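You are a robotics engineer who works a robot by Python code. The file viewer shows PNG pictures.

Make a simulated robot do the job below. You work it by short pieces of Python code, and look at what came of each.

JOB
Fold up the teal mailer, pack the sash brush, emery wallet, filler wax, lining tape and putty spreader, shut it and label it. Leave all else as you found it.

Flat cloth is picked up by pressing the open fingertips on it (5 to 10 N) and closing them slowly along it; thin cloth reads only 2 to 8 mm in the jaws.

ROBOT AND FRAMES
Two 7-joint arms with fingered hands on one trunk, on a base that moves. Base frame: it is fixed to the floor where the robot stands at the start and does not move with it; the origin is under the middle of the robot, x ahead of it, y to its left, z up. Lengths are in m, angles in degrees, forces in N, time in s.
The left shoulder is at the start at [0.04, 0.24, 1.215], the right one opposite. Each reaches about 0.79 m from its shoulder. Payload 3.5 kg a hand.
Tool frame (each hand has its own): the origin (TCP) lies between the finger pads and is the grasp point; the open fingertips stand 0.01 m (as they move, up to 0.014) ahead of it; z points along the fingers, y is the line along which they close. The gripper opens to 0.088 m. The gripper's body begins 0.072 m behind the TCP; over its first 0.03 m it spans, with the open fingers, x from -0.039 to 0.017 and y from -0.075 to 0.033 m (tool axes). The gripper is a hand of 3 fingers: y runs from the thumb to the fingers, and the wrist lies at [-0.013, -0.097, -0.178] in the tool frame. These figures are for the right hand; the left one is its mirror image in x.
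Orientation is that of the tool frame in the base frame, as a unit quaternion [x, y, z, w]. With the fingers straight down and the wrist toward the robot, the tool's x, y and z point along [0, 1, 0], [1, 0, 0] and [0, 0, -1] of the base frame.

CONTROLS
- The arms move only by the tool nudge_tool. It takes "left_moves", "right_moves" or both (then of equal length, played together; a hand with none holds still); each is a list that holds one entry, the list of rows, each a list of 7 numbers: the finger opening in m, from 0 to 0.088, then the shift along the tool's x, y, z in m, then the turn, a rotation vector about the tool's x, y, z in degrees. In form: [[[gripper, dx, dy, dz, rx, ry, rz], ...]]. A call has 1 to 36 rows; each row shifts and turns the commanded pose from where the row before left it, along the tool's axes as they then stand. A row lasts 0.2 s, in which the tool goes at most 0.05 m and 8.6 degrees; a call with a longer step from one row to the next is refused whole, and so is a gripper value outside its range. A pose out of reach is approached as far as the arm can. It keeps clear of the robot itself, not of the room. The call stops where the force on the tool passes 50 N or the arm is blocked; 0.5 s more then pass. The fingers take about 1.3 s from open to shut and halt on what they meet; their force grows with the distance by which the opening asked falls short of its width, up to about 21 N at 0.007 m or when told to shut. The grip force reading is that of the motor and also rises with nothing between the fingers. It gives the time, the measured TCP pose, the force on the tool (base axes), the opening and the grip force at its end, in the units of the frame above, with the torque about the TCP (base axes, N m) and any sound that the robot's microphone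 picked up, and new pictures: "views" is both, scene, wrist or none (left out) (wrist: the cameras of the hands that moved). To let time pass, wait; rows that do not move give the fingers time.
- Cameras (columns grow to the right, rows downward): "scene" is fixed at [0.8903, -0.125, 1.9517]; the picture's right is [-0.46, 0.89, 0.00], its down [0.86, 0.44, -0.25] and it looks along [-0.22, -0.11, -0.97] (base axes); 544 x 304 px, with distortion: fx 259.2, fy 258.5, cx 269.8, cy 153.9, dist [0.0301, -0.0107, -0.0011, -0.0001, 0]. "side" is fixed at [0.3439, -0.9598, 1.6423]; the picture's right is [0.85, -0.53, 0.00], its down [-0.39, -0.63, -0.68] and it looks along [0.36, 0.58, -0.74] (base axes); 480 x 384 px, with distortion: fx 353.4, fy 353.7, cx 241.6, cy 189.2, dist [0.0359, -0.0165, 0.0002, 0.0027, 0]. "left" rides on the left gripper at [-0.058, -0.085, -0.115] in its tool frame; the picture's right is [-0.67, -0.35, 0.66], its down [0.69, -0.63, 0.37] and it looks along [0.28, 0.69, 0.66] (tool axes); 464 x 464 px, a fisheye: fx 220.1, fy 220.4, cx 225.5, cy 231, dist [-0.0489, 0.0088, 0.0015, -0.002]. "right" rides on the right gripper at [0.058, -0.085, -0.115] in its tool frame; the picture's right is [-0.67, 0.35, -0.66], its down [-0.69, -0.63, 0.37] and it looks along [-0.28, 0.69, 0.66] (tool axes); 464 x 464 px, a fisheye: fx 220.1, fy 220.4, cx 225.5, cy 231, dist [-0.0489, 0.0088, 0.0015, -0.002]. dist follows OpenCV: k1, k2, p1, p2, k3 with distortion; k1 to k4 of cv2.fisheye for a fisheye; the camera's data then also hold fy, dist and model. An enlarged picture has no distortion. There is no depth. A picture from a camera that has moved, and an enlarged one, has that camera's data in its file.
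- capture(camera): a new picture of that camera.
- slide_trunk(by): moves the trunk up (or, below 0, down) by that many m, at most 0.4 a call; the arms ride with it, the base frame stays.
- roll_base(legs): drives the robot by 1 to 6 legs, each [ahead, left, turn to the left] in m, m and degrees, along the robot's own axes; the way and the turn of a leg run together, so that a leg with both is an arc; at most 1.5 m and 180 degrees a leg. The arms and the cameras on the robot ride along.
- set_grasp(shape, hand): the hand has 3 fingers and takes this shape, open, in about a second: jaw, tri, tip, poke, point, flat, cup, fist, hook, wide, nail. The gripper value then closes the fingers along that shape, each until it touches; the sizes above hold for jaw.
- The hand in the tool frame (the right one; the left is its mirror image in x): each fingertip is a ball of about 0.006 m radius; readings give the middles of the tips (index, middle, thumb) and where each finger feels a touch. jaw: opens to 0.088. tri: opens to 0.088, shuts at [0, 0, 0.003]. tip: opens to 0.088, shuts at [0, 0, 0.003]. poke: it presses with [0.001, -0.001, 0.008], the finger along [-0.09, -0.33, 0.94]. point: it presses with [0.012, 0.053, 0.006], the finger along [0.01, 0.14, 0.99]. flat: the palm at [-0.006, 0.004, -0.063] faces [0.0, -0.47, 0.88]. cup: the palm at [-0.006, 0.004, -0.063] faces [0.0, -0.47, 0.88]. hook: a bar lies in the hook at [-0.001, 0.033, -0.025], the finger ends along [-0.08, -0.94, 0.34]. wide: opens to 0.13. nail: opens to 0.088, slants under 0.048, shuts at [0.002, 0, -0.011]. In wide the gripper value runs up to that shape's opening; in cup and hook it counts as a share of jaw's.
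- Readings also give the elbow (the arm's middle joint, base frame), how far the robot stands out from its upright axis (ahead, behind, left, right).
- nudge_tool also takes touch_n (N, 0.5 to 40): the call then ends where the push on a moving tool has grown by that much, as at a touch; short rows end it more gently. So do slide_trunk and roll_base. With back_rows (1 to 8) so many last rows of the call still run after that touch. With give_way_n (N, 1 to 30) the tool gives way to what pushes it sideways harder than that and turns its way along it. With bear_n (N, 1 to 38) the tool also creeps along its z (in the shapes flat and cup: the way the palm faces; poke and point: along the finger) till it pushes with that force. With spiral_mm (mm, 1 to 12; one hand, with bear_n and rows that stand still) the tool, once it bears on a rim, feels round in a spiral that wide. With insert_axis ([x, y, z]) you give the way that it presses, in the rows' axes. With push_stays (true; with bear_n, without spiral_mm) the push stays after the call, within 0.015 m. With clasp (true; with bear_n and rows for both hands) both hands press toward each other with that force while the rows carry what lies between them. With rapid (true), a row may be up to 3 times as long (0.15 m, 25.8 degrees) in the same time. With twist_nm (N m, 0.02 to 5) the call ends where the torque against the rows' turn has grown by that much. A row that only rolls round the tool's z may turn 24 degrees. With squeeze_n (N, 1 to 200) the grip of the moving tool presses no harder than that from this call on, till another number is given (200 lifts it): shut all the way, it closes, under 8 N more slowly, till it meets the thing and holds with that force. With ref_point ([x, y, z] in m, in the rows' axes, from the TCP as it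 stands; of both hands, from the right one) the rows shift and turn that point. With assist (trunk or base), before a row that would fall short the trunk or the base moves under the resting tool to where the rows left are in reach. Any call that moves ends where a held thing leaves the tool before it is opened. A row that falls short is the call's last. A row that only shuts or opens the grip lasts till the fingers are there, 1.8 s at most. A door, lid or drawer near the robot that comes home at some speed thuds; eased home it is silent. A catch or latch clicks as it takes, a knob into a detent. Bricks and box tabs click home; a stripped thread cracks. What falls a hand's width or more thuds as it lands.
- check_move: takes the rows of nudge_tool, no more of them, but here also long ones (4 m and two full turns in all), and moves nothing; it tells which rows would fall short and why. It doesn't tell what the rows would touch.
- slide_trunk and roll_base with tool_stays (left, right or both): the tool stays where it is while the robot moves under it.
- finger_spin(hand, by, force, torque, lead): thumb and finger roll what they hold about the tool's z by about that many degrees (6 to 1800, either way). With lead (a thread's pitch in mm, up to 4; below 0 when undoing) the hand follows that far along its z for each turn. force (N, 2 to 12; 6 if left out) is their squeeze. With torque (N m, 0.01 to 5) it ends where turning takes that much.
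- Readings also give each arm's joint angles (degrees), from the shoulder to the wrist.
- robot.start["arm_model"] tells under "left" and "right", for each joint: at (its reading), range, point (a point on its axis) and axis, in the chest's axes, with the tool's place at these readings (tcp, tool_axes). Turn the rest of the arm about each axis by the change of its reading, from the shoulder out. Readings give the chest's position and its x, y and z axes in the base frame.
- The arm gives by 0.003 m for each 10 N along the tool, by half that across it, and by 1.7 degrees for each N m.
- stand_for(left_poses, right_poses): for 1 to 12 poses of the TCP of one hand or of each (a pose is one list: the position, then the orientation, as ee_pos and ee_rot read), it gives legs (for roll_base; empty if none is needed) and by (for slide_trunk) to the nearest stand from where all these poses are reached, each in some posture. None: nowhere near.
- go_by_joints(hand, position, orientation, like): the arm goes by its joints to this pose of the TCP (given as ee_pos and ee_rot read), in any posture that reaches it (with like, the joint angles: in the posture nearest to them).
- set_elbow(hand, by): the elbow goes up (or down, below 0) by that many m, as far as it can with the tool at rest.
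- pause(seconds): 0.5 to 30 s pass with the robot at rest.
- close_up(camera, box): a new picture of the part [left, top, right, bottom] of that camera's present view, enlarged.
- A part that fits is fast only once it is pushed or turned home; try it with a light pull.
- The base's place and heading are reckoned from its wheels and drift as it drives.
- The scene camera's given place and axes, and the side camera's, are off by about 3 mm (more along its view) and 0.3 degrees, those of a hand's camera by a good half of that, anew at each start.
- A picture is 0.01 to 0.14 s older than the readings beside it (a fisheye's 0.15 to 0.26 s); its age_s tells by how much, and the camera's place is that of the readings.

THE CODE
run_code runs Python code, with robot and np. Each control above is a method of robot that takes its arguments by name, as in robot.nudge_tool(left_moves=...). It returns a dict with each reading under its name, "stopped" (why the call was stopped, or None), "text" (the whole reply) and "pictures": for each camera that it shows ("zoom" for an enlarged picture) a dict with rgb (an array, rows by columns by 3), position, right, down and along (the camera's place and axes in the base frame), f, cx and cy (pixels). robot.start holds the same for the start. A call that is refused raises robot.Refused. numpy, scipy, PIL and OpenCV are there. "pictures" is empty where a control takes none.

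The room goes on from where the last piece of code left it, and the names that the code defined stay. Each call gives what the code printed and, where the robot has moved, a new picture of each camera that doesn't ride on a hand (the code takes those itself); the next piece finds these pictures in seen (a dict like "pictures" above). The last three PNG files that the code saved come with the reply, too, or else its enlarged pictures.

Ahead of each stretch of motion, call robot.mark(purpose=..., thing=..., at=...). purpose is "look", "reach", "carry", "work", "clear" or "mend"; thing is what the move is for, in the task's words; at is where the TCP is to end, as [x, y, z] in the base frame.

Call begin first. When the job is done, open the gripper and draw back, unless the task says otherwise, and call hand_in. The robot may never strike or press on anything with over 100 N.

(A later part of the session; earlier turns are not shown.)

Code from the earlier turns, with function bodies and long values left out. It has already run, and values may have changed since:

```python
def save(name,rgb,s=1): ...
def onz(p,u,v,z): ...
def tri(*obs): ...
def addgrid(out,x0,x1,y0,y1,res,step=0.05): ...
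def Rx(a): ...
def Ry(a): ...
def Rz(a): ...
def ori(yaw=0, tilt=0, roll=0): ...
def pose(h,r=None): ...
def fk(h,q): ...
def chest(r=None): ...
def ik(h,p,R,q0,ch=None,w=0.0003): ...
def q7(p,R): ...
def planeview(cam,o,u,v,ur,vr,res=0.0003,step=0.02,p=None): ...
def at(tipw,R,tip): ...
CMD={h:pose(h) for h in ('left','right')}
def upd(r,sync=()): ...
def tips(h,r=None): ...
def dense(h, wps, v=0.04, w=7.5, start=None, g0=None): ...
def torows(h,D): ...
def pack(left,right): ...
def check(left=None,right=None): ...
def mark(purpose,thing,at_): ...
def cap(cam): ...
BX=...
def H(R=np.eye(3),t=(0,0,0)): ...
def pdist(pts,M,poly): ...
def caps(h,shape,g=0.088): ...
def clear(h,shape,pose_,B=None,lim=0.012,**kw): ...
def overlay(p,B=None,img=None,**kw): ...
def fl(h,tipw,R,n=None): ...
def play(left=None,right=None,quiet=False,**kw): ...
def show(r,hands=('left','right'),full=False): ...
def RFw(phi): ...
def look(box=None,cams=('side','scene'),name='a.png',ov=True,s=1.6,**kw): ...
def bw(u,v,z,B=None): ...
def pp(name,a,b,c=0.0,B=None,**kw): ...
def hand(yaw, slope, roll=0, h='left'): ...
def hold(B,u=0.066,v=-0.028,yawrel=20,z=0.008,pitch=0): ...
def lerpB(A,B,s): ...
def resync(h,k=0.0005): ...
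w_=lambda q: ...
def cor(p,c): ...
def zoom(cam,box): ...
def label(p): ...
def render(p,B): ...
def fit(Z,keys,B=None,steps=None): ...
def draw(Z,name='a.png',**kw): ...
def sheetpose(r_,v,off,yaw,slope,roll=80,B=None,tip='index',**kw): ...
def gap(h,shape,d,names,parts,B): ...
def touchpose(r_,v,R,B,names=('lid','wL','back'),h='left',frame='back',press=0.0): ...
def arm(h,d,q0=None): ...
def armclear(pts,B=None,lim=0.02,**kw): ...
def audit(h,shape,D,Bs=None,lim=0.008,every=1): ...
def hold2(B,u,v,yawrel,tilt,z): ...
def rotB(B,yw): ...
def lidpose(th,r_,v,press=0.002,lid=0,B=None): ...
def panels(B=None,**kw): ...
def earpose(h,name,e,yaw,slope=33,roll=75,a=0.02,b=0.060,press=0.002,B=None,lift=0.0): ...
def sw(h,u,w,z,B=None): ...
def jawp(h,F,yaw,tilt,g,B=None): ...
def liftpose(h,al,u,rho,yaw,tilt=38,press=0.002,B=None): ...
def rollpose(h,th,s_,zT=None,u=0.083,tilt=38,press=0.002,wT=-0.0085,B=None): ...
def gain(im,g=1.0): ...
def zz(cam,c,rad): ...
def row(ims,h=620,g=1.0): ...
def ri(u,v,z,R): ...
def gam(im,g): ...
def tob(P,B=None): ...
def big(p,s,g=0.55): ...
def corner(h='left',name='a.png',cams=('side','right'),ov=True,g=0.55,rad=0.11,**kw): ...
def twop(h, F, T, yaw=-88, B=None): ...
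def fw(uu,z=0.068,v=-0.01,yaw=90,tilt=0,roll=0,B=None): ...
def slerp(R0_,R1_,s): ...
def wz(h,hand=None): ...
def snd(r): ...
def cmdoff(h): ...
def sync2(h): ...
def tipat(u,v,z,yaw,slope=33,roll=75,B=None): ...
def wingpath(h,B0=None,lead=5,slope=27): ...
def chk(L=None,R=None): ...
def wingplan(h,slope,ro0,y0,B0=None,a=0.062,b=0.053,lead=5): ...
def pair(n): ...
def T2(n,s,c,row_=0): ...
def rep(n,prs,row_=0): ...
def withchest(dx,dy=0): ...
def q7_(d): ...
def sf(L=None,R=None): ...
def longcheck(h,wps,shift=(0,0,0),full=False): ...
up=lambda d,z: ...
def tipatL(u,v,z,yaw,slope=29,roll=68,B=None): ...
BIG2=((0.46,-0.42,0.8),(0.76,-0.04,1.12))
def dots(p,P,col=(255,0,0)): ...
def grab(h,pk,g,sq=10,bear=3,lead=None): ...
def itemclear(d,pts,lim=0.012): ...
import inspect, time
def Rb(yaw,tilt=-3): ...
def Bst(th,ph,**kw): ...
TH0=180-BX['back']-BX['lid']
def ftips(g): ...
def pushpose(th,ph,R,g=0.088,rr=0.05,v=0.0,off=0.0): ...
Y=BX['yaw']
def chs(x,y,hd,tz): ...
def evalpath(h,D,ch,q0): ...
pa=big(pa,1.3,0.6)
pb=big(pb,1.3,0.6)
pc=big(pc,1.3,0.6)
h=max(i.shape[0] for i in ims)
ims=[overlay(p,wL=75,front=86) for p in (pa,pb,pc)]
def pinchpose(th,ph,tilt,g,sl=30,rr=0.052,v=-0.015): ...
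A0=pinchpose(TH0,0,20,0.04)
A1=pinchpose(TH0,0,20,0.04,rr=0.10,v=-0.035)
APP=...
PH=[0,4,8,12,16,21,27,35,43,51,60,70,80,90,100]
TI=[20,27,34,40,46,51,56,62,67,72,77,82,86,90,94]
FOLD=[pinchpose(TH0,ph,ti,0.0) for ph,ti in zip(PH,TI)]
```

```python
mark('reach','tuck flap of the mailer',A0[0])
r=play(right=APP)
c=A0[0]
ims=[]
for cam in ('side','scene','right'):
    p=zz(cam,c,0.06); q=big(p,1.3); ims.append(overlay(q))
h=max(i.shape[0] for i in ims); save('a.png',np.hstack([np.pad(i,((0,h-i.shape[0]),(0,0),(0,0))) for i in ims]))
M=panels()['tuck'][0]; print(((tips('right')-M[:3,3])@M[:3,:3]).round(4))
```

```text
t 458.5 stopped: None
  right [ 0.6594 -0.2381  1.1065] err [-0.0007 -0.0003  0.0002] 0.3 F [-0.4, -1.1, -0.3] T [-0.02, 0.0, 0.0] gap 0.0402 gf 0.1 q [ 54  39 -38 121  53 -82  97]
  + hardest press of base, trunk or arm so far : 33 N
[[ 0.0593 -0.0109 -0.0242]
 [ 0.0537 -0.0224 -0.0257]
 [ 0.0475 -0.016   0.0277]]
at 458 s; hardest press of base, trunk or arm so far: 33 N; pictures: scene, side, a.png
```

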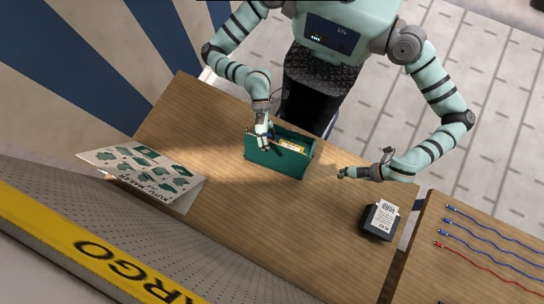

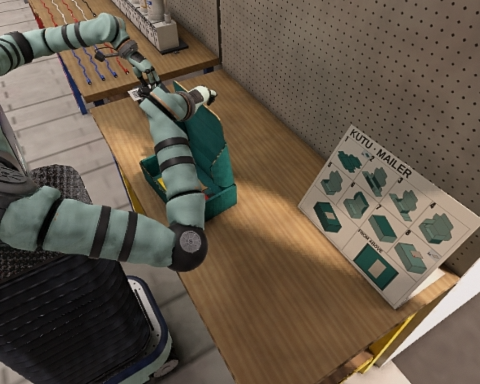

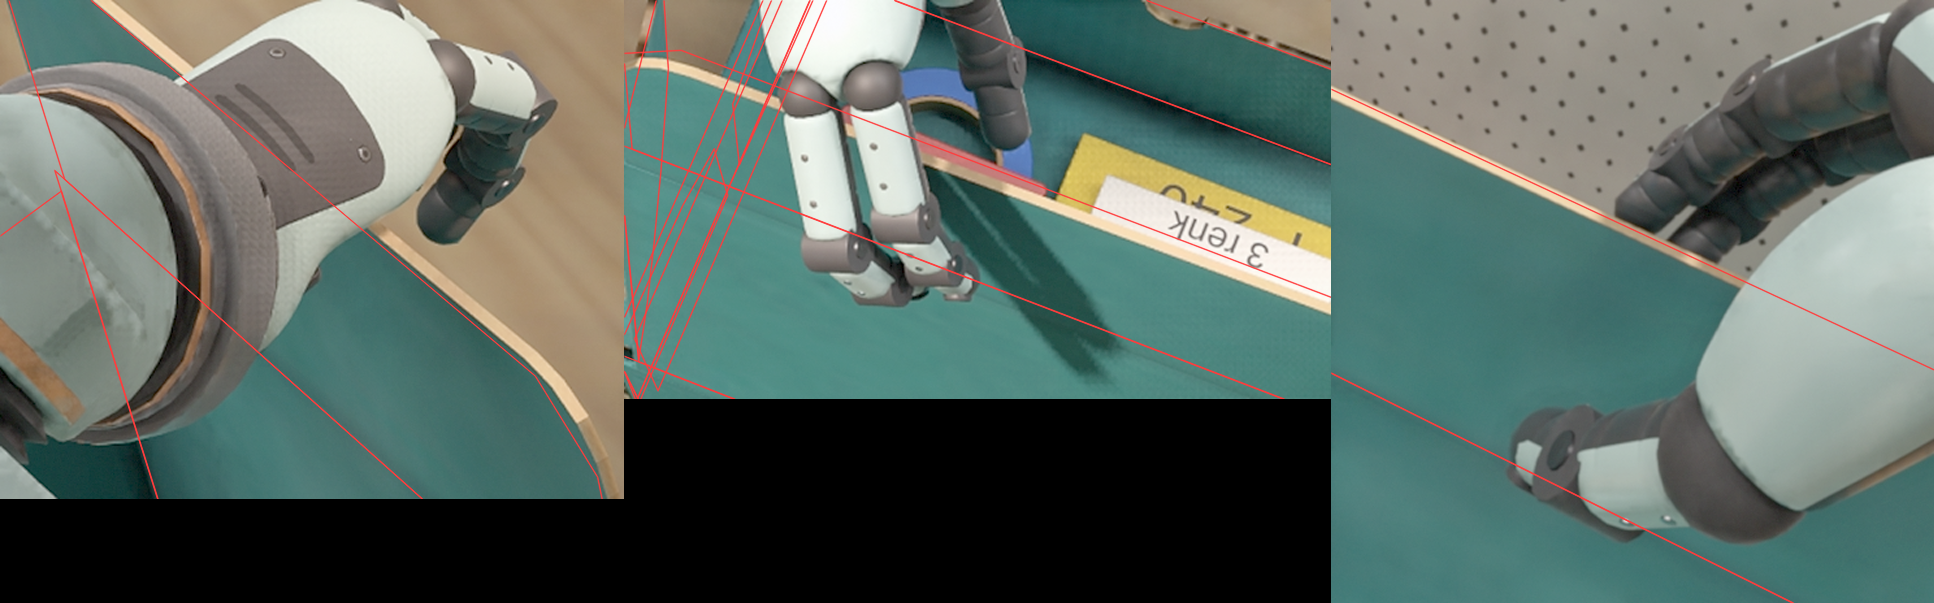

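```python
TI=[20,27,34,40,46,51,56,62,67,72,76,80,83,86,88]
FOLD=[pinchpose(TH0,ph,ti,0.0) for ph,ti in zip(PH,TI)]
mark('work','tuck flap of the mailer',FOLD[-1][0])
r=play(right=[(A0[0],A0[1],0.0)]+FOLD[1:8],squeeze_n=200)
Z=look(BIG2,cams=('side','scene'),name='a.png',ov=True,s=1.6,tuck=35)
```

```text
t 462.1 stopped: None
  right [ 0.6308 -0.2403  1.09  ] err [ 0.0002  0.0004 -0.0016] 0.5 F [0.0, -0.8, 1.3] T [-0.07, 0.33, 0.0] gap 0.0 gf 20.3 q [ 27  33 -42 126 -23 -43  92]
  + right_touch : [[0.0062, 0.0059, -0.0138], [-0.0084, -0.0029, 0.0009], [0.001, -0.004, 0.0031]]
  + hardest press of base, trunk or arm so far : 33 N
at 462 s; hardest press of base, trunk or arm so far: 33 N; pictures: scene, side, a.png
```

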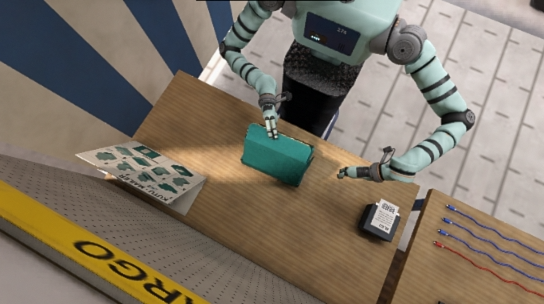

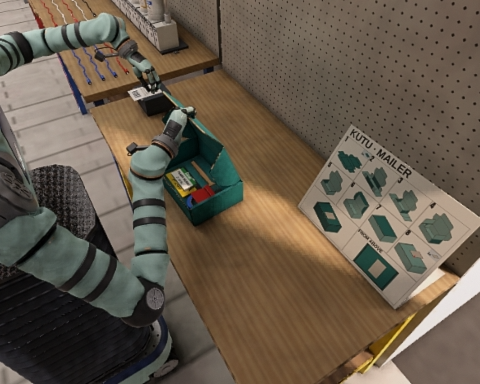

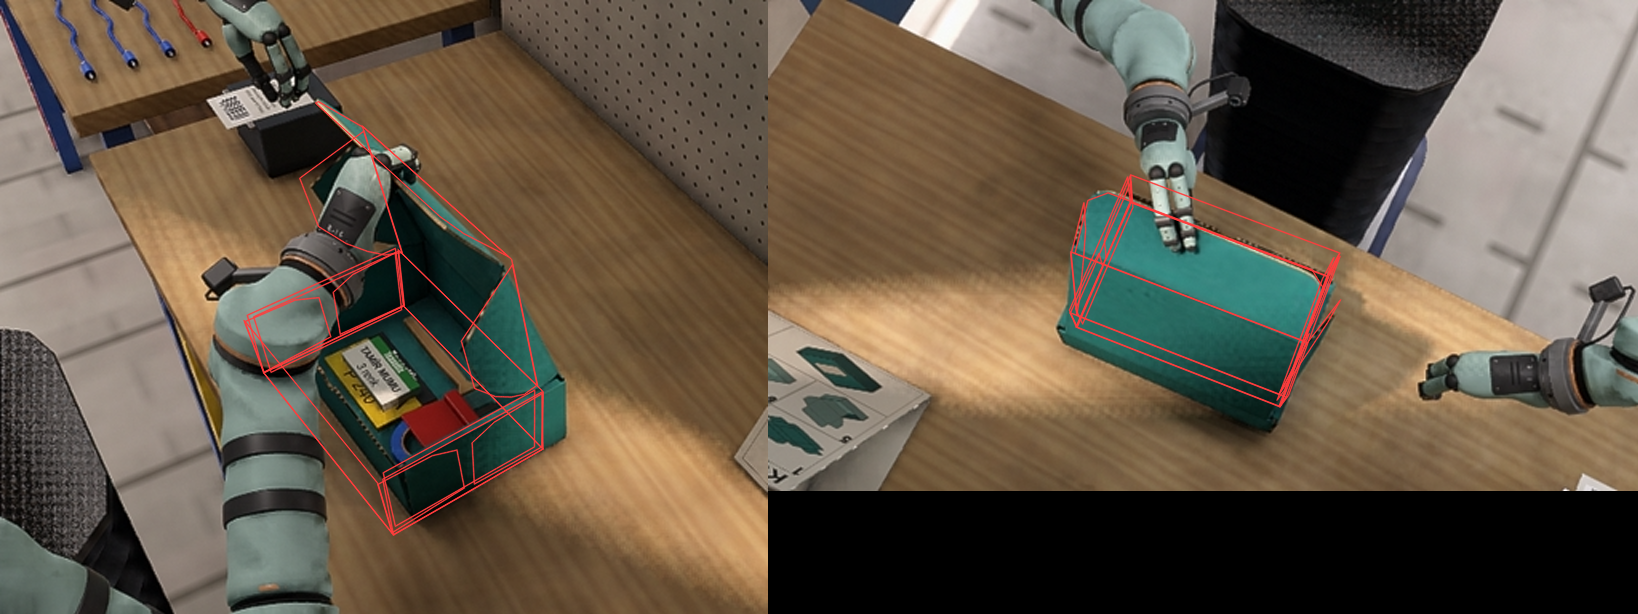

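```python
Z=look(((0.5,-0.4,0.8),(0.78,-0.06,1.12)),cams=('side','scene'),name='a.png',ov=False,s=1.9)
B1=dict(BX,x=BX['x']+0.03,y=BX['y']+0.003,lid=22,tuck=25)
f=fit(Z,['x','y','yaw','lid','tuck','rock'],B1)
draw(Z,'b.png',**dict(B1,**f))
```

```text
fit {'x': 0.5448, 'y': -0.2283, 'yaw': 3.3, 'lid': 19.3, 'tuck': 20.1, 'rock': -0.6} 25328 21585
at 462 s; hardest press of base, trunk or arm so far: 33 N; pictures: a.png, b.png
```

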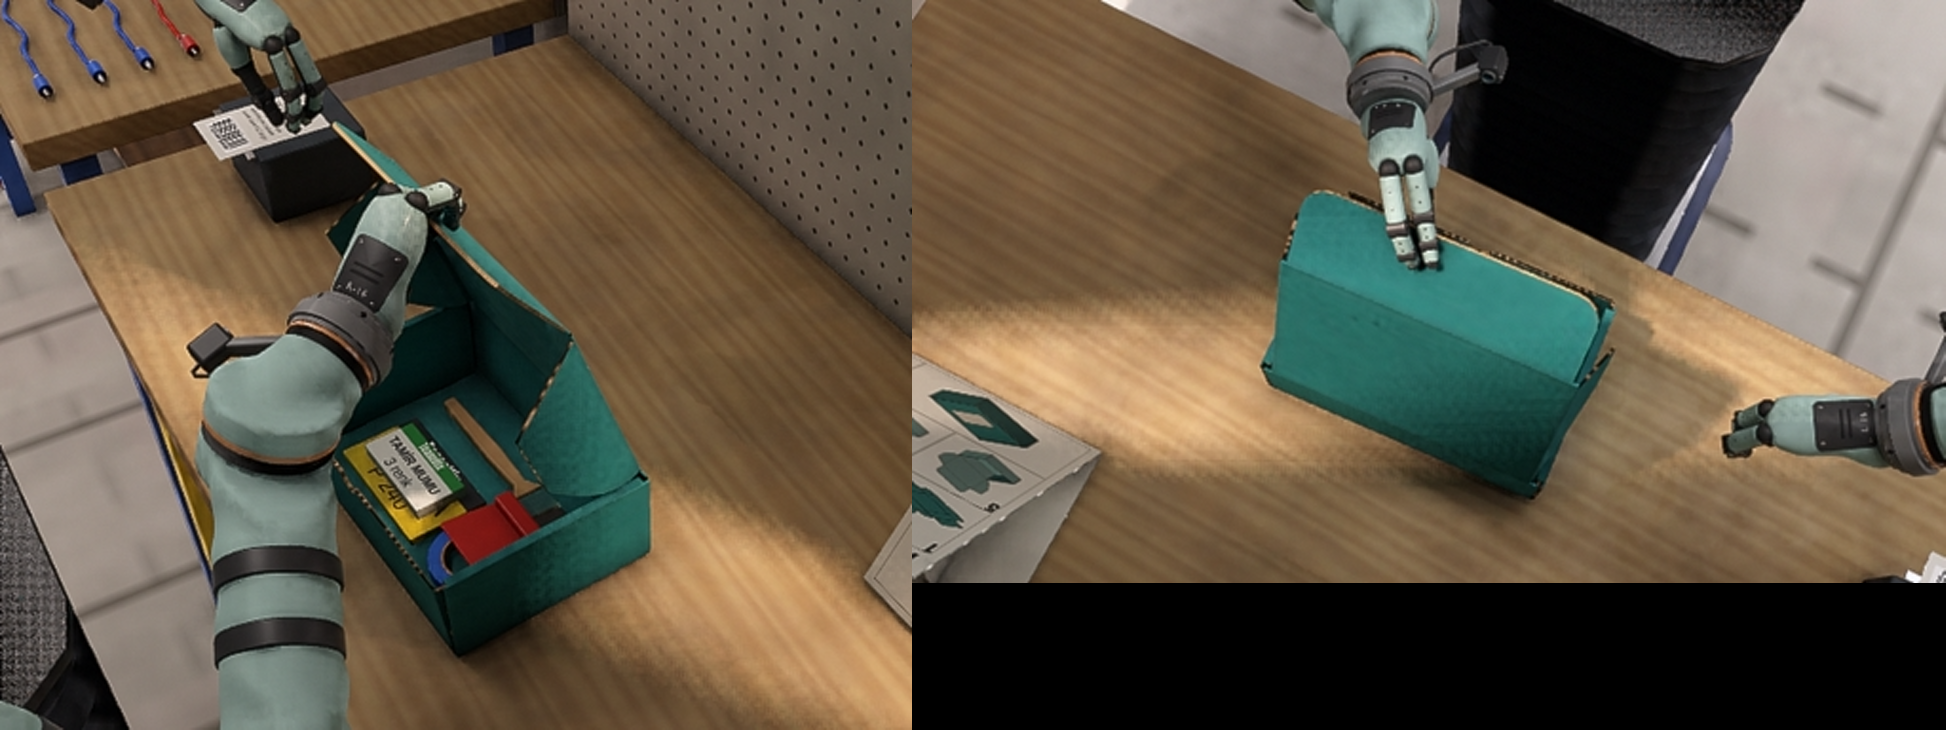

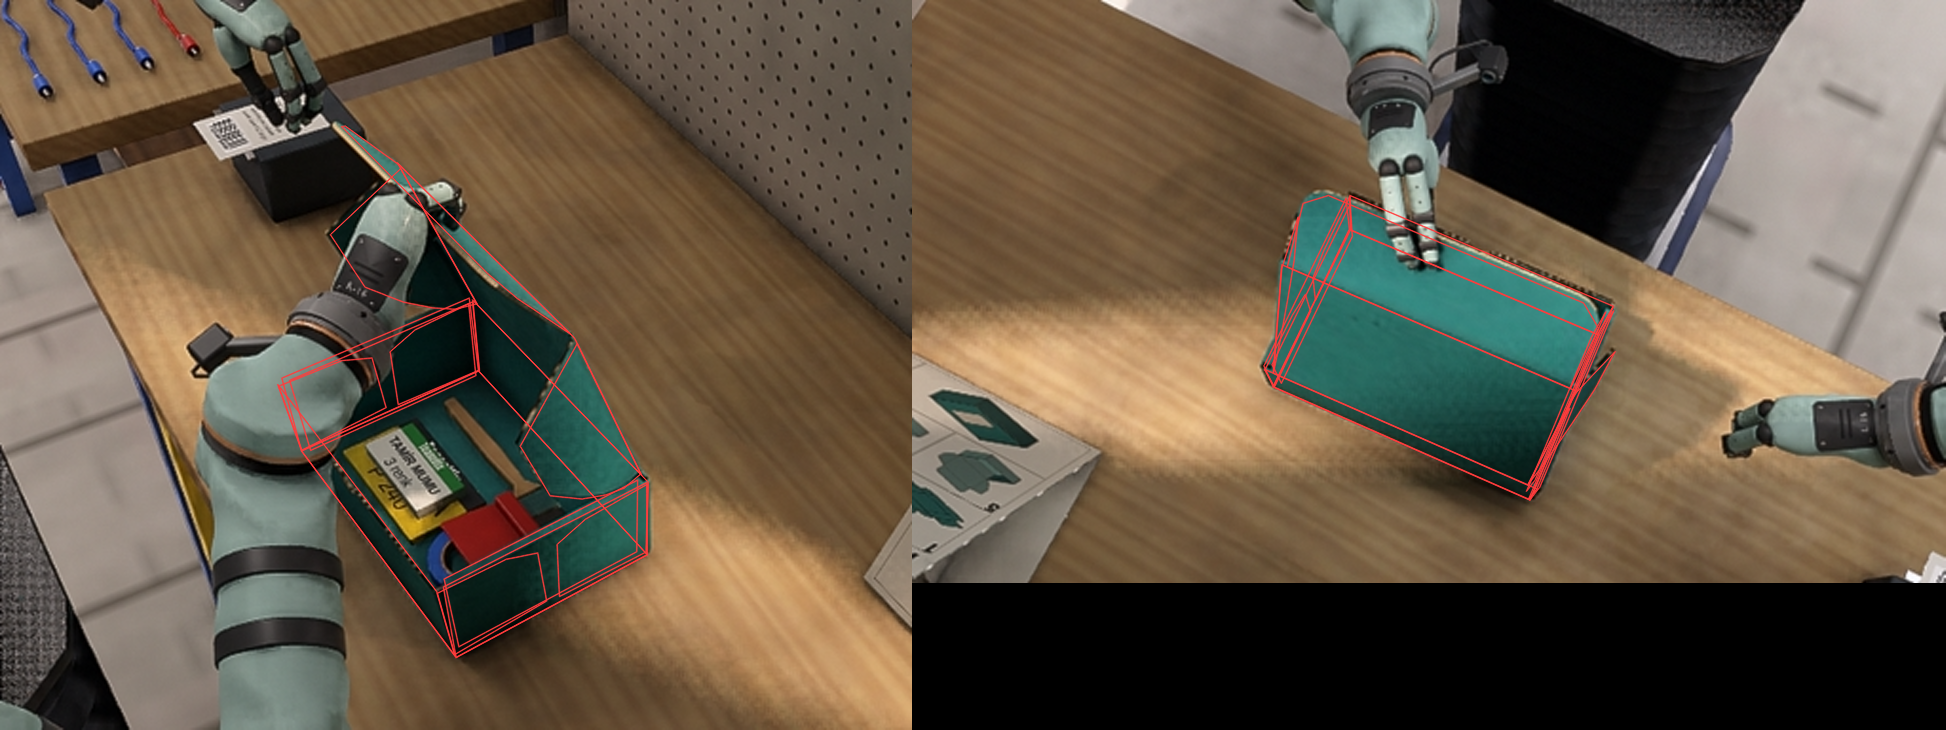

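```python
f['rock']=0; BX.update(f); Y=BX['yaw']
pc_,Rc_=CMD['right']; pm,Rm=pose('right')
for ph in (20,23,26):
    M=panels(tuck=ph)['tuck'][0]; print(ph,((tips('right')-M[:3,3])@M[:3,:3]).round(4).tolist(), ((pm+Rm@np.array([0,0,0.003])-M[:3,3])@M[:3,:3]).round(4))
p=zz('right',pm,0.07); q=big(p,1.5); save('a.png',np.hstack([q['rgb'],overlay(q)]))
print(robot.capture(camera='side')['right_wrist_force'] if 0 else '')
```

```text
20 [[0.0593, -0.0102, 0.0017], [0.0535, -0.0239, 0.0003], [0.055, -0.0154, 0.0093]] [ 0.0562 -0.0153  0.0027]
23 [[0.0593, -0.0102, -0.0014], [0.0535, -0.0239, -0.0025], [0.0554, -0.0154, 0.0064]] [ 0.0562 -0.0153 -0.0002]
26 [[0.0592, -0.0102, -0.0045], [0.0533, -0.0239, -0.0053], [0.0557, -0.0154, 0.0035]] [ 0.0562 -0.0153 -0.0032]
at 462 s; hardest press of base, trunk or arm so far: 33 N; pictures: a.png
```

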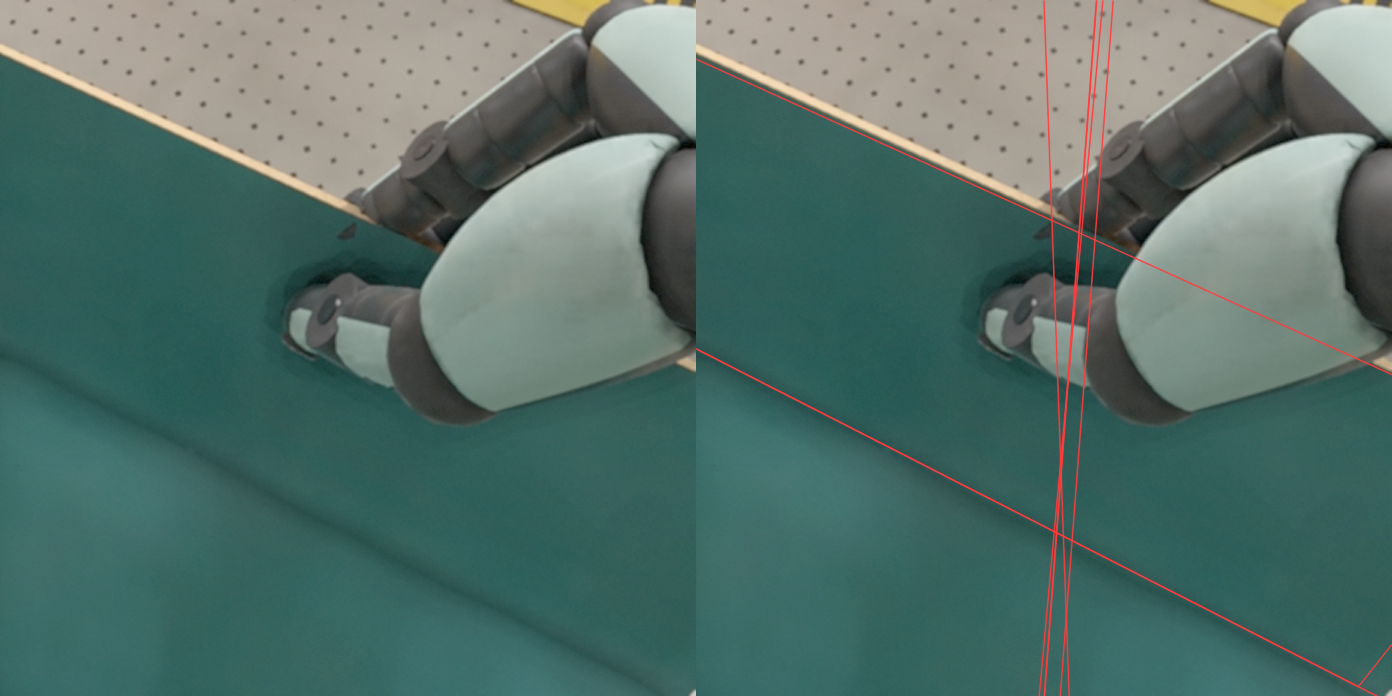

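```python
BX['tuck']=22.5
S1=[(73,28,67),(74,34,71),(75,41,75),(76,48,78),(77,56,81)]; S2=[(78,65,83),(79,75,85),(80,85,87),(80,93,88),(80,100,88)]
F1=[pinchpose(*s,0.0,rr=0.056) for s in S1]; F2=[pinchpose(*s,0.0,rr=0.055) for s in S2]
audit('right','jaw',[(d[0],d[1],0.003) for d in F1+F2],[Bst(s[0],s[1]) for s in S1+S2],lim=0.008,every=2)
ok=chk(None,F1+F2); print(ok)
if ok.startswith('every'):
    mark('work','tuck flap of the mailer',F2[-1][0])
    r=play(right=F1)
    BOX3=((0.5,-0.4,0.8),(0.78,-0.06,1.12))
    Z=look(BOX3,cams=('side','scene'),name='a.png',ov=True,s=1.9,**{k:Bst(77,56)[k] for k in ('lid','tuck')})
```

```text
0 ['index-tuck -1', 'middle-tuck 2', 'thumb-tuck 0'] [] [ 23  29 -41 123 -39 -38  96] 0.0 elb [ 0.32 -0.58  0.97]
2 ['index-tuck -1', 'middle-tuck 2', 'thumb-tuck 0'] [] [ 19  26 -40 118 -67 -29 111] 0.0 elb [ 0.3  -0.57  0.95]
4 ['index-tuck -0', 'middle-tuck 1', 'thumb-tuck 0'] [] [ 21  28 -44 113 -87 -34 133] 0.0 elb [ 0.3  -0.58  0.96]
6 ['index-tuck 1', 'middle-tuck 0', 'thumb-tuck -0'] [] [ 23  29 -48 107 -97 -42 146] 0.0 elb [ 0.31 -0.58  0.97]
8 ['index-tuck 1', 'middle-tuck -1', 'thumb-tuck -1'] [] [  25   29  -51  102 -102  -49  155] 0.0 elb [ 0.32 -0.58  0.97]
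9 ['index-tuck 1', 'middle-tuck -2', 'thumb-tuck -1'] [] [  25   29  -52  100 -103  -50  157] 0.0 elb [ 0.32 -0.58  0.97]
every row is in reach
t 463.5 stopped: None
  right [ 0.628  -0.2412  1.0704] err [-0.     -0.0012  0.0003] 0.1 F [-2.4, -0.6, 4.1] T [-0.01, 0.17, 0.01] gap 0.0 gf 20.5 q [ 15  20 -36 114 -99 -22 132]
  + right_touch : [[0.0064, 0.0013, 0.0025], [-0.0083, -0.0024, 0.0007], [-0.0002, -0.0035, 0.0034]]
  + hardest press of base, trunk or arm so far : 33 N
at 464 s; hardest press of base, trunk or arm so far: 33 N; pictures: scene, side, a.png
```

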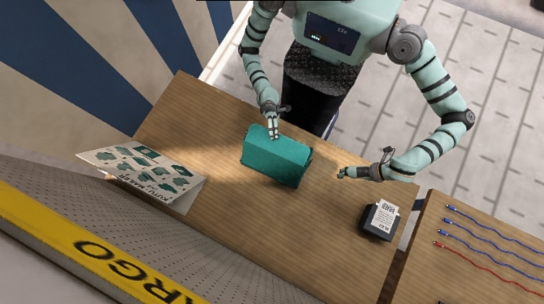

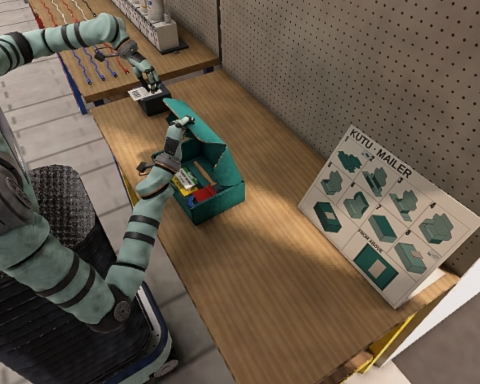

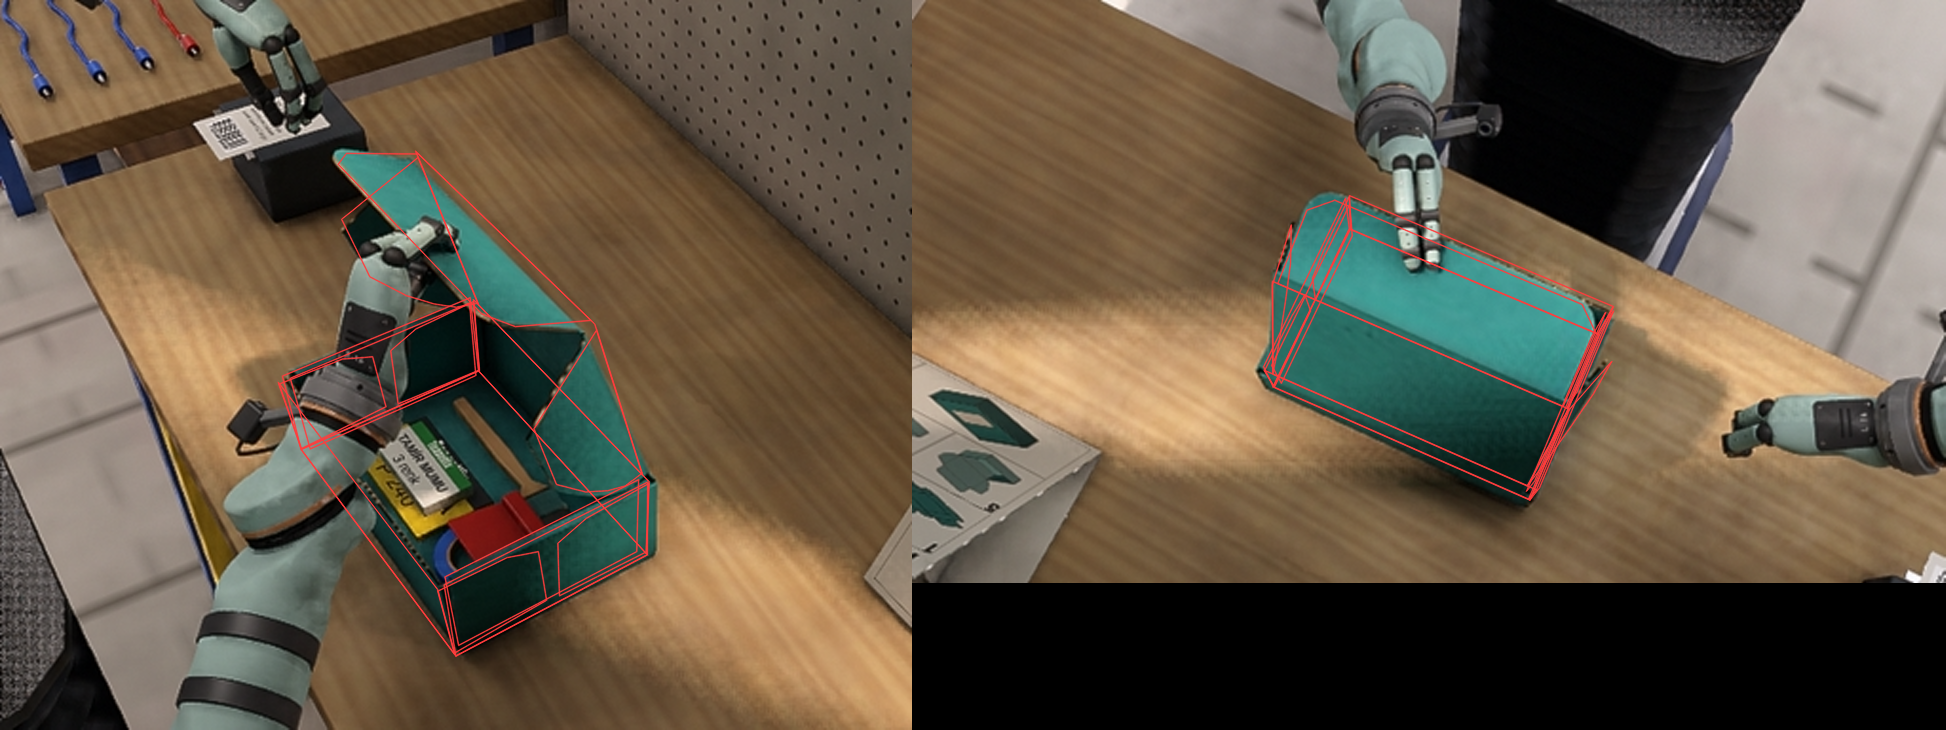

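```python
Z=look(BOX3,cams=('side','scene'),name='a.png',ov=False,s=1.9)
B1=dict(BX,x=BX['x']+0.007,lid=18,tuck=50)
f=fit(Z,['x','y','yaw','lid','tuck'],B1); draw(Z,'a.png',**dict(B1,**f))
M=panels(dict(B1,**f))['tuck'][0]; pm,Rm=pose('right'); print(((pm+Rm@np.array([0,0,0.003])-M[:3,3])@M[:3,:3]).round(4))
```

```text
fit {'x': 0.5511, 'y': -0.2268, 'yaw': 2.1, 'lid': 19.3, 'tuck': 42.9} 24349 21295
[ 0.051  -0.0157  0.0012]
at 464 s; hardest press of base, trunk or arm so far: 33 N; pictures: a.png
```

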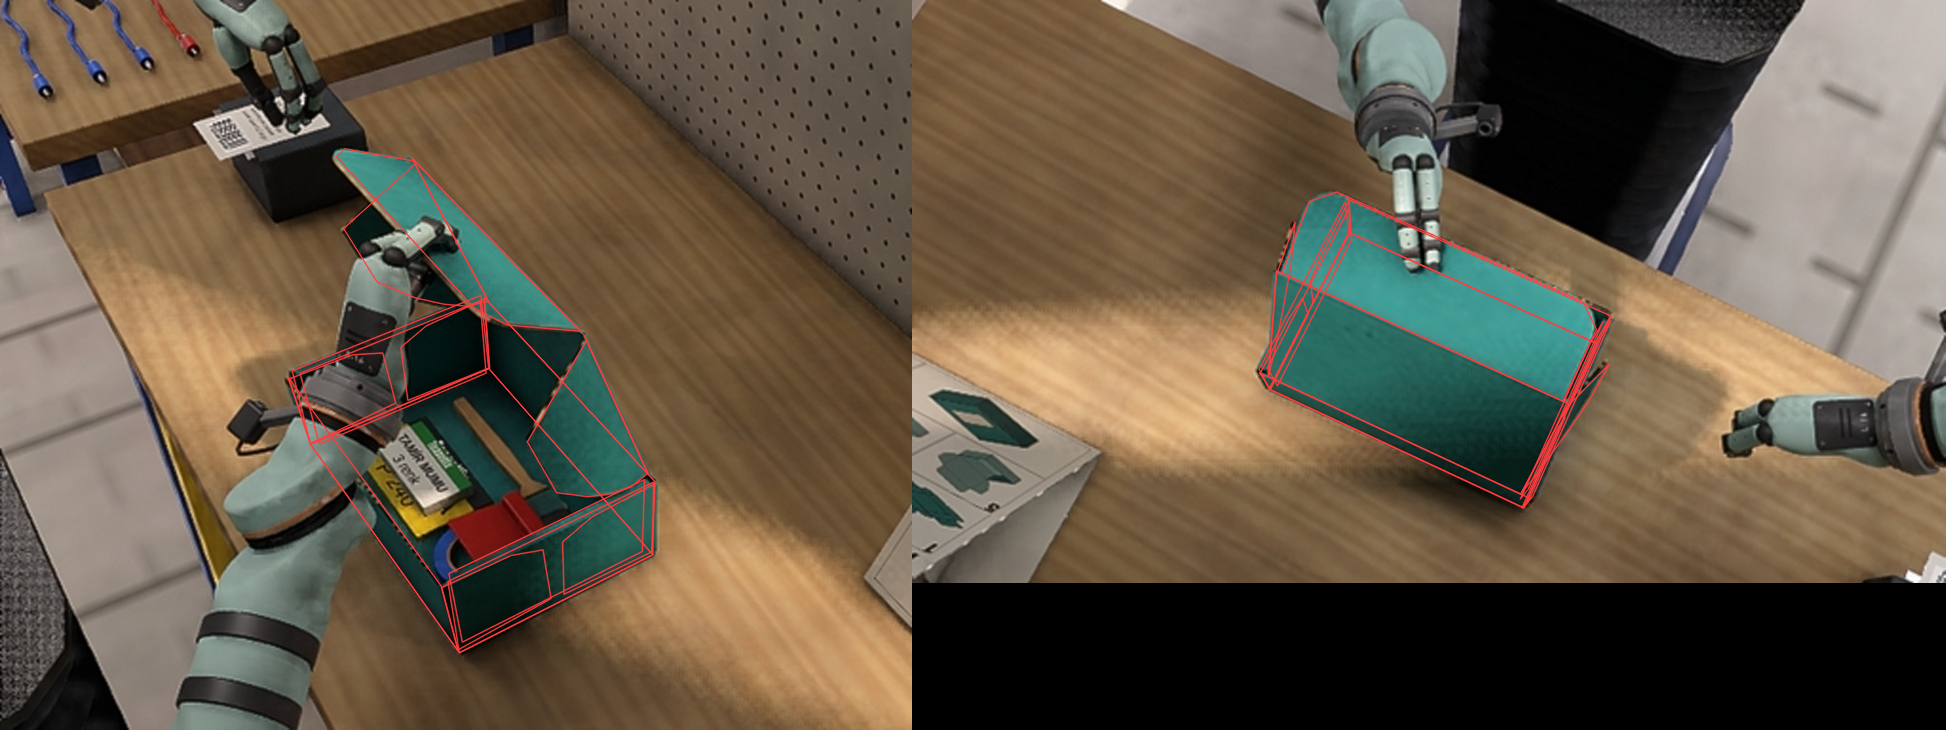

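```python
BX.update(f); BX['tuck']=44; Y=BX['yaw']
S2=[(72.8,51,85),(73.3,59,88),(73.8,67,90),(74.2,75,92),(74.5,83,93),(74.5,90,94),(74.5,96,94),(74.5,101,94)]
F2=[pinchpose(*s,0.0,rr=0.052) for s in S2]
audit('right','jaw',[(d[0],d[1],0.003) for d in F2],[Bst(s[0],s[1]) for s in S2],lim=0.015,every=2)
print((F2[0][0]-CMD['right'][0]).round(4))
ok=chk(None,F2); print(ok)
```

```text
0 ['index-tuck -1', 'middle-tuck 1', 'thumb-tuck 0'] [] [  17   23  -41  110 -105  -32  143] 0.0 elb [ 0.29 -0.56  0.95]
2 ['index-tuck 0', 'middle-tuck 1', 'thumb-tuck 0'] [] [  20   25  -45  104 -111  -42  154] 0.0 elb [ 0.3  -0.57  0.95]
4 ['index-tuck 1', 'middle-tuck 0', 'thumb-tuck -0'] [] [  21   25  -47   99 -115  -49  161] 0.0 elb [ 0.31 -0.57  0.96]
6 ['index-tuck 1', 'middle-tuck -1', 'thumb-tuck -1'] [] [  22   25  -48   96 -116  -53  165] 0.0 elb [ 0.31 -0.56  0.96]
7 ['index-tuck 1', 'middle-tuck -2', 'thumb-tuck -1'] ['arm-front 19'] [  22   25  -49   94 -116  -54  166] 0.0 elb [ 0.31 -0.56  0.96]
[-0.0019 -0.0005 -0.0042]
every row is in reach
at 464 s; hardest press of base, trunk or arm so far: 33 N; pictures: scene, side
```

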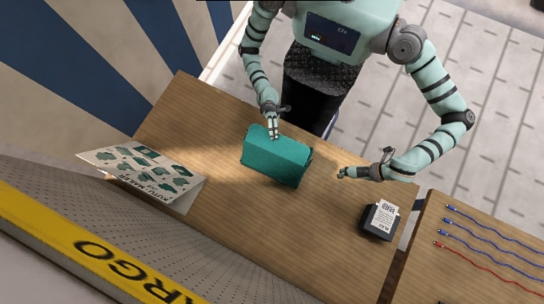

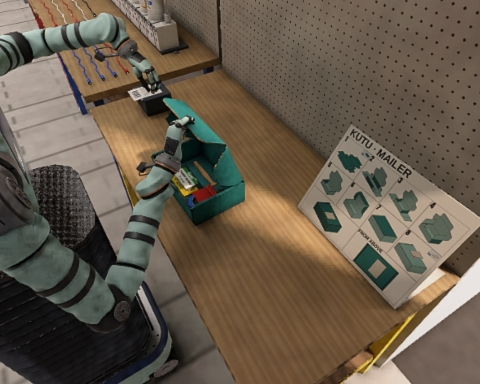

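```python
mark('work','tuck flap of the mailer',F2[-1][0])
r=play(right=F2,squeeze_n=13)
Z=look(BOX3,cams=('side','scene'),name='a.png',ov=False,s=1.9)
B1=Bst(74,98)
f=fit(Z,['x','y','yaw','lid','tuck'],B1); draw(Z,'a.png',**dict(B1,**f))
M=panels(dict(B1,**f))['tuck'][0]; pm,Rm=pose('right'); print(((pm+Rm@np.array([0,0,0.003])-M[:3,3])@M[:3,:3]).round(4))
```

```text
t 465.4 stopped: None
  right [ 0.6299 -0.2405  1.0286] err [-0.0027 -0.0002  0.0042] 0.5 F [-2.9, -1.1, 6.2] T [0.07, -0.18, -0.05] gap 0.0 gf 13.0 q [  22   25  -49   95 -116  -54  165]
  + right_touch : [[0.0035, -0.0012, 0.0039], [-0.0109, 0.0031, 0.008], [-0.0007, -0.0036, 0.0015]]
  + hardest press of base, trunk or arm so far : 33 N
fit {'x': 0.5522, 'y': -0.2268, 'yaw': 2.3, 'lid': 16.9, 'tuck': 91.1} 18612 17323
[ 0.0543 -0.0153  0.004 ]
at 465 s; hardest press of base, trunk or arm so far: 33 N; pictures: scene, side, a.png
```

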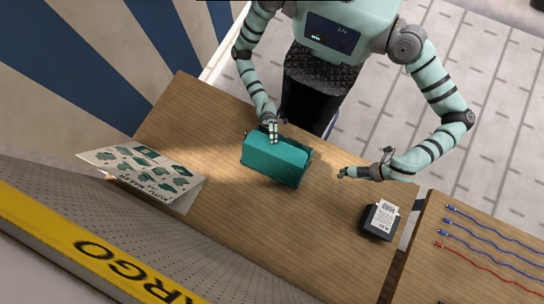

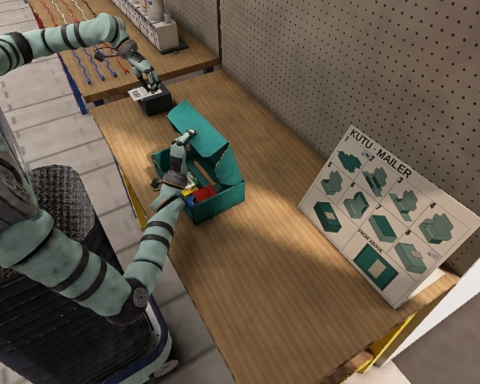

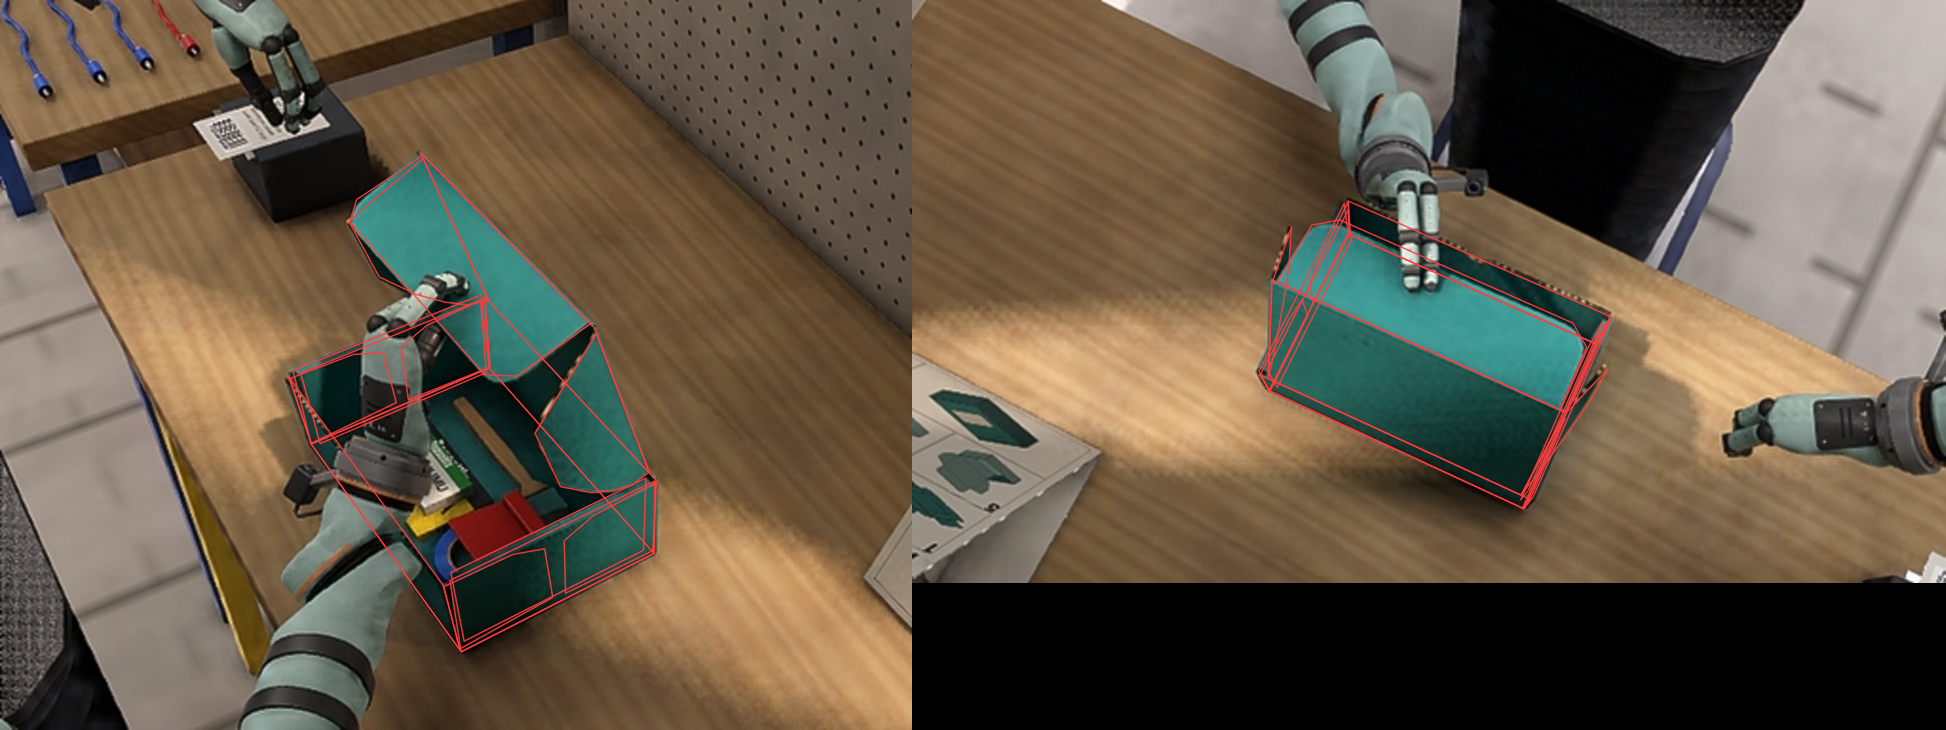

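```python
BX.update(f); Y=BX['yaw']; TH=180-BX['back']-BX['lid']; print(TH)
GC=0.044
def corner(h,th,a=0.13,s=30,out=0.0,off=0.0,w=97,B=None,g=GC):
    # finger tips on the lid's outer face, thumb on the wing's outer face
    sg=1 if h=='left' else -1
    B=dict(B or BX); B['lid']=180-th-B['back']; M=panels(B)['lid'][0]; A_,V_,C_=M[:3,0],M[:3,1],M[:3,2]
    an=np.radians(32); y=-np.cos(an)*C_-sg*np.sin(an)*V_; z0=np.sin(an)*C_-sg*np.cos(an)*V_
    z=np.cos(np.radians(s))*z0-np.sin(np.radians(s))*A_; R=np.c_[np.cross(y,z),y,z]
    FT=ftips(GC)*np.array([-sg,1,1]); TT=np.array([0,-GC/2-0.0065,0.003])
    cf=((FT@R.T)@C_).max(); c0=-0.006-off-cf          # TCP's c
    bt=c0+(R@TT)@C_; vt=0.1215-bt*np.tan(np.radians(w-90))+0.006+out
    v0=sg*vt-(R@TT)@V_
    return (M[:3,3]+a*A_+v0*V_+c0*C_,R,g)
Brest=Bst(79,48)
CR0=corner('right',79,a=0.135,out=0.04,off=0.014); CL0=corner('left',79,a=0.135,out=0.04,off=0.014)
REL=[(74.5,90,90,0.012),(75,78,84,0.02),(76,65,78,0.028),(77,54,72,0.034)]
DR=[pushpose(t,p_,ori(Y,ti,30),g=g,rr=0.055,v=-0.015) for t,p_,ti,g in REL]
d_=pushpose(79,48,ori(Y,65,30),g=0.04,rr=0.06,v=-0.03,off=0.012); DR.append(d_)
Rm_=slerp(d_[1],CR0[1],0.3); Rn_=slerp(d_[1],CR0[1],0.7)
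DR+=dense('right',[(pp('tuck',0.085,-0.09,0,Brest),Rm_,GC),(pp('tuck',0.07,-0.17,0.01,Brest),Rn_,GC),(CR0[0]+Rz(Y)@np.array([-0.015,-0.025,0.015]),CR0[1],GC),(CR0[0],CR0[1],GC)],start=d_[:2],g0=0.04,v=0.035)
Bs=[Bst(t,p_) for t,p_,_,_ in REL]+[Brest]*(len(DR)-4)
audit('right','jaw',DR,Bs,lim=0.012)
DL=dense('left',[(CL0[0]+Rz(Y)@np.array([0,0.03,0.005]),CL0[1],GC,len(DR)-3),(CL0[0],CL0[1],GC,3)])
audit('left','jaw',DL,[Brest]*len(DL),lim=0.012,every=4)
print(chk(DL,DR))
for h in ('right','left'):
    THS=[79,70,55,38]; print(h); audit(h,'jaw',[corner(h,t) for t in THS],[Bst(t,48,wL=97,wR=97) for t in THS],lim=0.01)
```

```text
74.69999999999999
0 ['index-tuck 3', 'middle-tuck 1', 'thumb-tuck 6'] [] [  20   25  -47  100 -113  -47  159] 0.0 elb [ 0.3  -0.57  0.95]
1 ['index-tuck 2', 'middle-tuck 0'] [] [  17   24  -44  106 -107  -37  149] 0.0 elb [ 0.28 -0.56  0.95]
2 ['index-tuck 1', 'middle-tuck 1'] [] [ 14  21 -38 111 -96 -25 132] 0.0 elb [ 0.27 -0.55  0.94]
3 ['index-tuck 1', 'middle-tuck 2'] [] [ 19  25 -41 116 -66 -30 111] 0.0 elb [ 0.29 -0.57  0.95]
4 [] [] [ 25  33 -43 122 -38 -40 101] 0.0 elb [ 0.33 -0.6   0.98]
5 [] [] [ 28  42 -42 126 -23 -40 101] 0.0 elb [ 0.33 -0.64  1.01]
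6 [] [] [ 31  52 -42 129 -12 -37 104] 0.0 elb [ 0.34 -0.67  1.05]
7 [] [] [ 34  62 -42 129  -3 -30 106] 0.0 elb [ 0.34 -0.7   1.1 ]
8 [] [] [ 37  69 -44 126   2 -19 107] 0.0 elb [ 0.33 -0.72  1.14]
9 [] [] [ 43  76 -50 122   5  -7 108] 0.0 elb [ 0.33 -0.73  1.18]
10 [] [] [ 53  81 -61 116   3   7 110] 0.0 elb [ 0.34 -0.73  1.21]
11 [] [] [ 61  83 -71 110  -3  20 116] 0.0 elb [ 0.34 -0.73  1.23]
12 [] [] [ 68  78 -79  99 -10  32 120] 0.0 elb [ 0.37 -0.71  1.23]
13 [] [] [ 72  71 -83  86 -15  46 122] 0.0 elb [ 0.4  -0.69  1.23]
14 [] [] [ 74  63 -87  71 -20  61 121] 0.0 elb [ 0.43 -0.66  1.21]
15 [] [] [ 74  57 -87  66 -20  59 121] 0.0 elb [ 0.45 -0.64  1.2 ]
0 [] [] [ 35  67 -23 102 122 -72 -14] 0.0 elb [0.32 0.27 1.13]
4 [] [] [ 40  61 -27  91 130 -74  -6] 0.0 elb [0.35 0.25 1.12]
8 [] [] [ 43  56 -29  81 137 -74   0] 0.0 elb [0.38 0.23 1.11]
12 [] [] [ 46  50 -31  72 143 -72   7] 0.0 elb [0.39 0.21 1.09]
15 [] [] [ 46  47 -32  74 139 -68   8] 0.0 elb [0.4  0.2  1.09]
every row is in reach
right
0 ['index-lid -0', 'middle-lid 3', 'thumb-wR -1'] [] [ 51  46 -41  73 -72  64 149] 0.0 elb [ 0.42 -0.63  1.1 ]
1 ['index-lid -0', 'middle-lid 3', 'thumb-wR -1'] [] [ 44  48 -38  82 -72  57 145] 0.0 elb [ 0.4  -0.64  1.08]
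2 ['index-lid -0', 'middle-lid 3', 'thumb-wR -1'] [] [ 34  47 -32  92 -73  49 134] 0.0 elb [ 0.36 -0.66  1.05]
3 ['index-lid -0', 'middle-lid 3', 'thumb-wR -1'] [] [ 22  43 -26  96 -72  46 111] 0.0 elb [ 0.31 -0.65  1.01]
left
0 ['index-lid -0', 'middle-lid 3', 'thumb-wL -1'] [] [ 45  44 -33  80 131 -63  12] 0.0 elb [0.4  0.19 1.07]
1 ['index-lid -0', 'middle-lid 3', 'thumb-wL -1'] [] [ 38  45 -30  88 126 -57   5] 0.0 elb [0.37 0.2  1.05]
2 ['index-lid -0', 'middle-lid 3', 'thumb-wL -1'] [] [ 27  42 -24  97 118 -50 -10] 0.0 elb [0.33 0.2  1.02]
3 ['index-lid -0', 'middle-lid 3', 'thumb-wL -1'] [] [ 16  35 -17 101 117 -49 -33] 0.0 elb [0.28 0.18 0.98]
at 465 s; hardest press of base, trunk or arm so far: 33 N; pictures: scene, side
```

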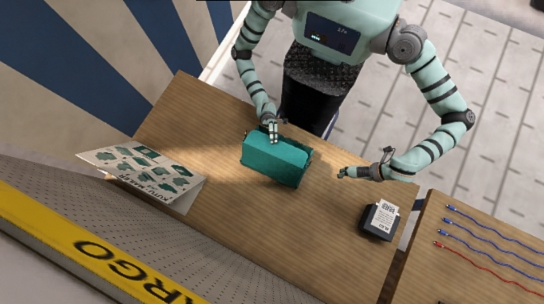

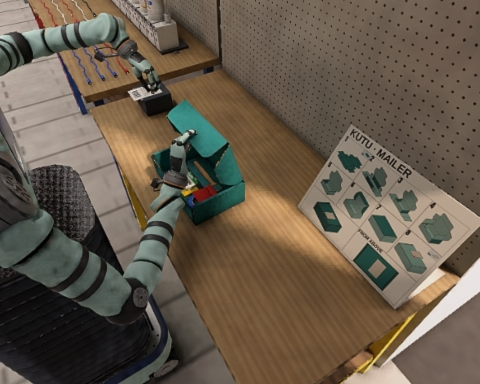

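```python
mark('reach','wings and lid of the mailer',CR0[0])
r=play(left=DL,right=DR,squeeze_n=20)
Z=look(BOX3,cams=('side','scene'),name='a.png',ov=False,s=1.9)
f=fit(Z,['x','y','yaw','lid','tuck'],Brest); draw(Z,'a.png',**dict(Brest,**f))
```

```text
t 469.9 stopped: None
  left [ 0.6962 -0.0691  1.017 ] err [ 0.0013  0.0005 -0.0004] 0.2 F [-0.7, -0.2, 0.0] T [0.0, 0.02, 0.0] gap 0.0426 gf 0.0 q [ 46  48 -32  75 139 -68   8]
  right [ 0.7085 -0.372   1.0173] err [ 0.0015  0.0001 -0.0001] 0.2 F [0.5, -0.5, -0.2] T [-0.02, -0.01, -0.01] gap 0.0436 gf 0.0 q [  84   57 -105   68   -2   58  111]
  + hardest press of base, trunk or arm so far : 33 N
fit {'x': 0.5524, 'y': -0.2261, 'yaw': 2.2, 'lid': 11.5, 'tuck': 46.9} 18930 17354
at 470 s; hardest press of base, trunk or arm so far: 33 N; pictures: scene, side, a.png
```

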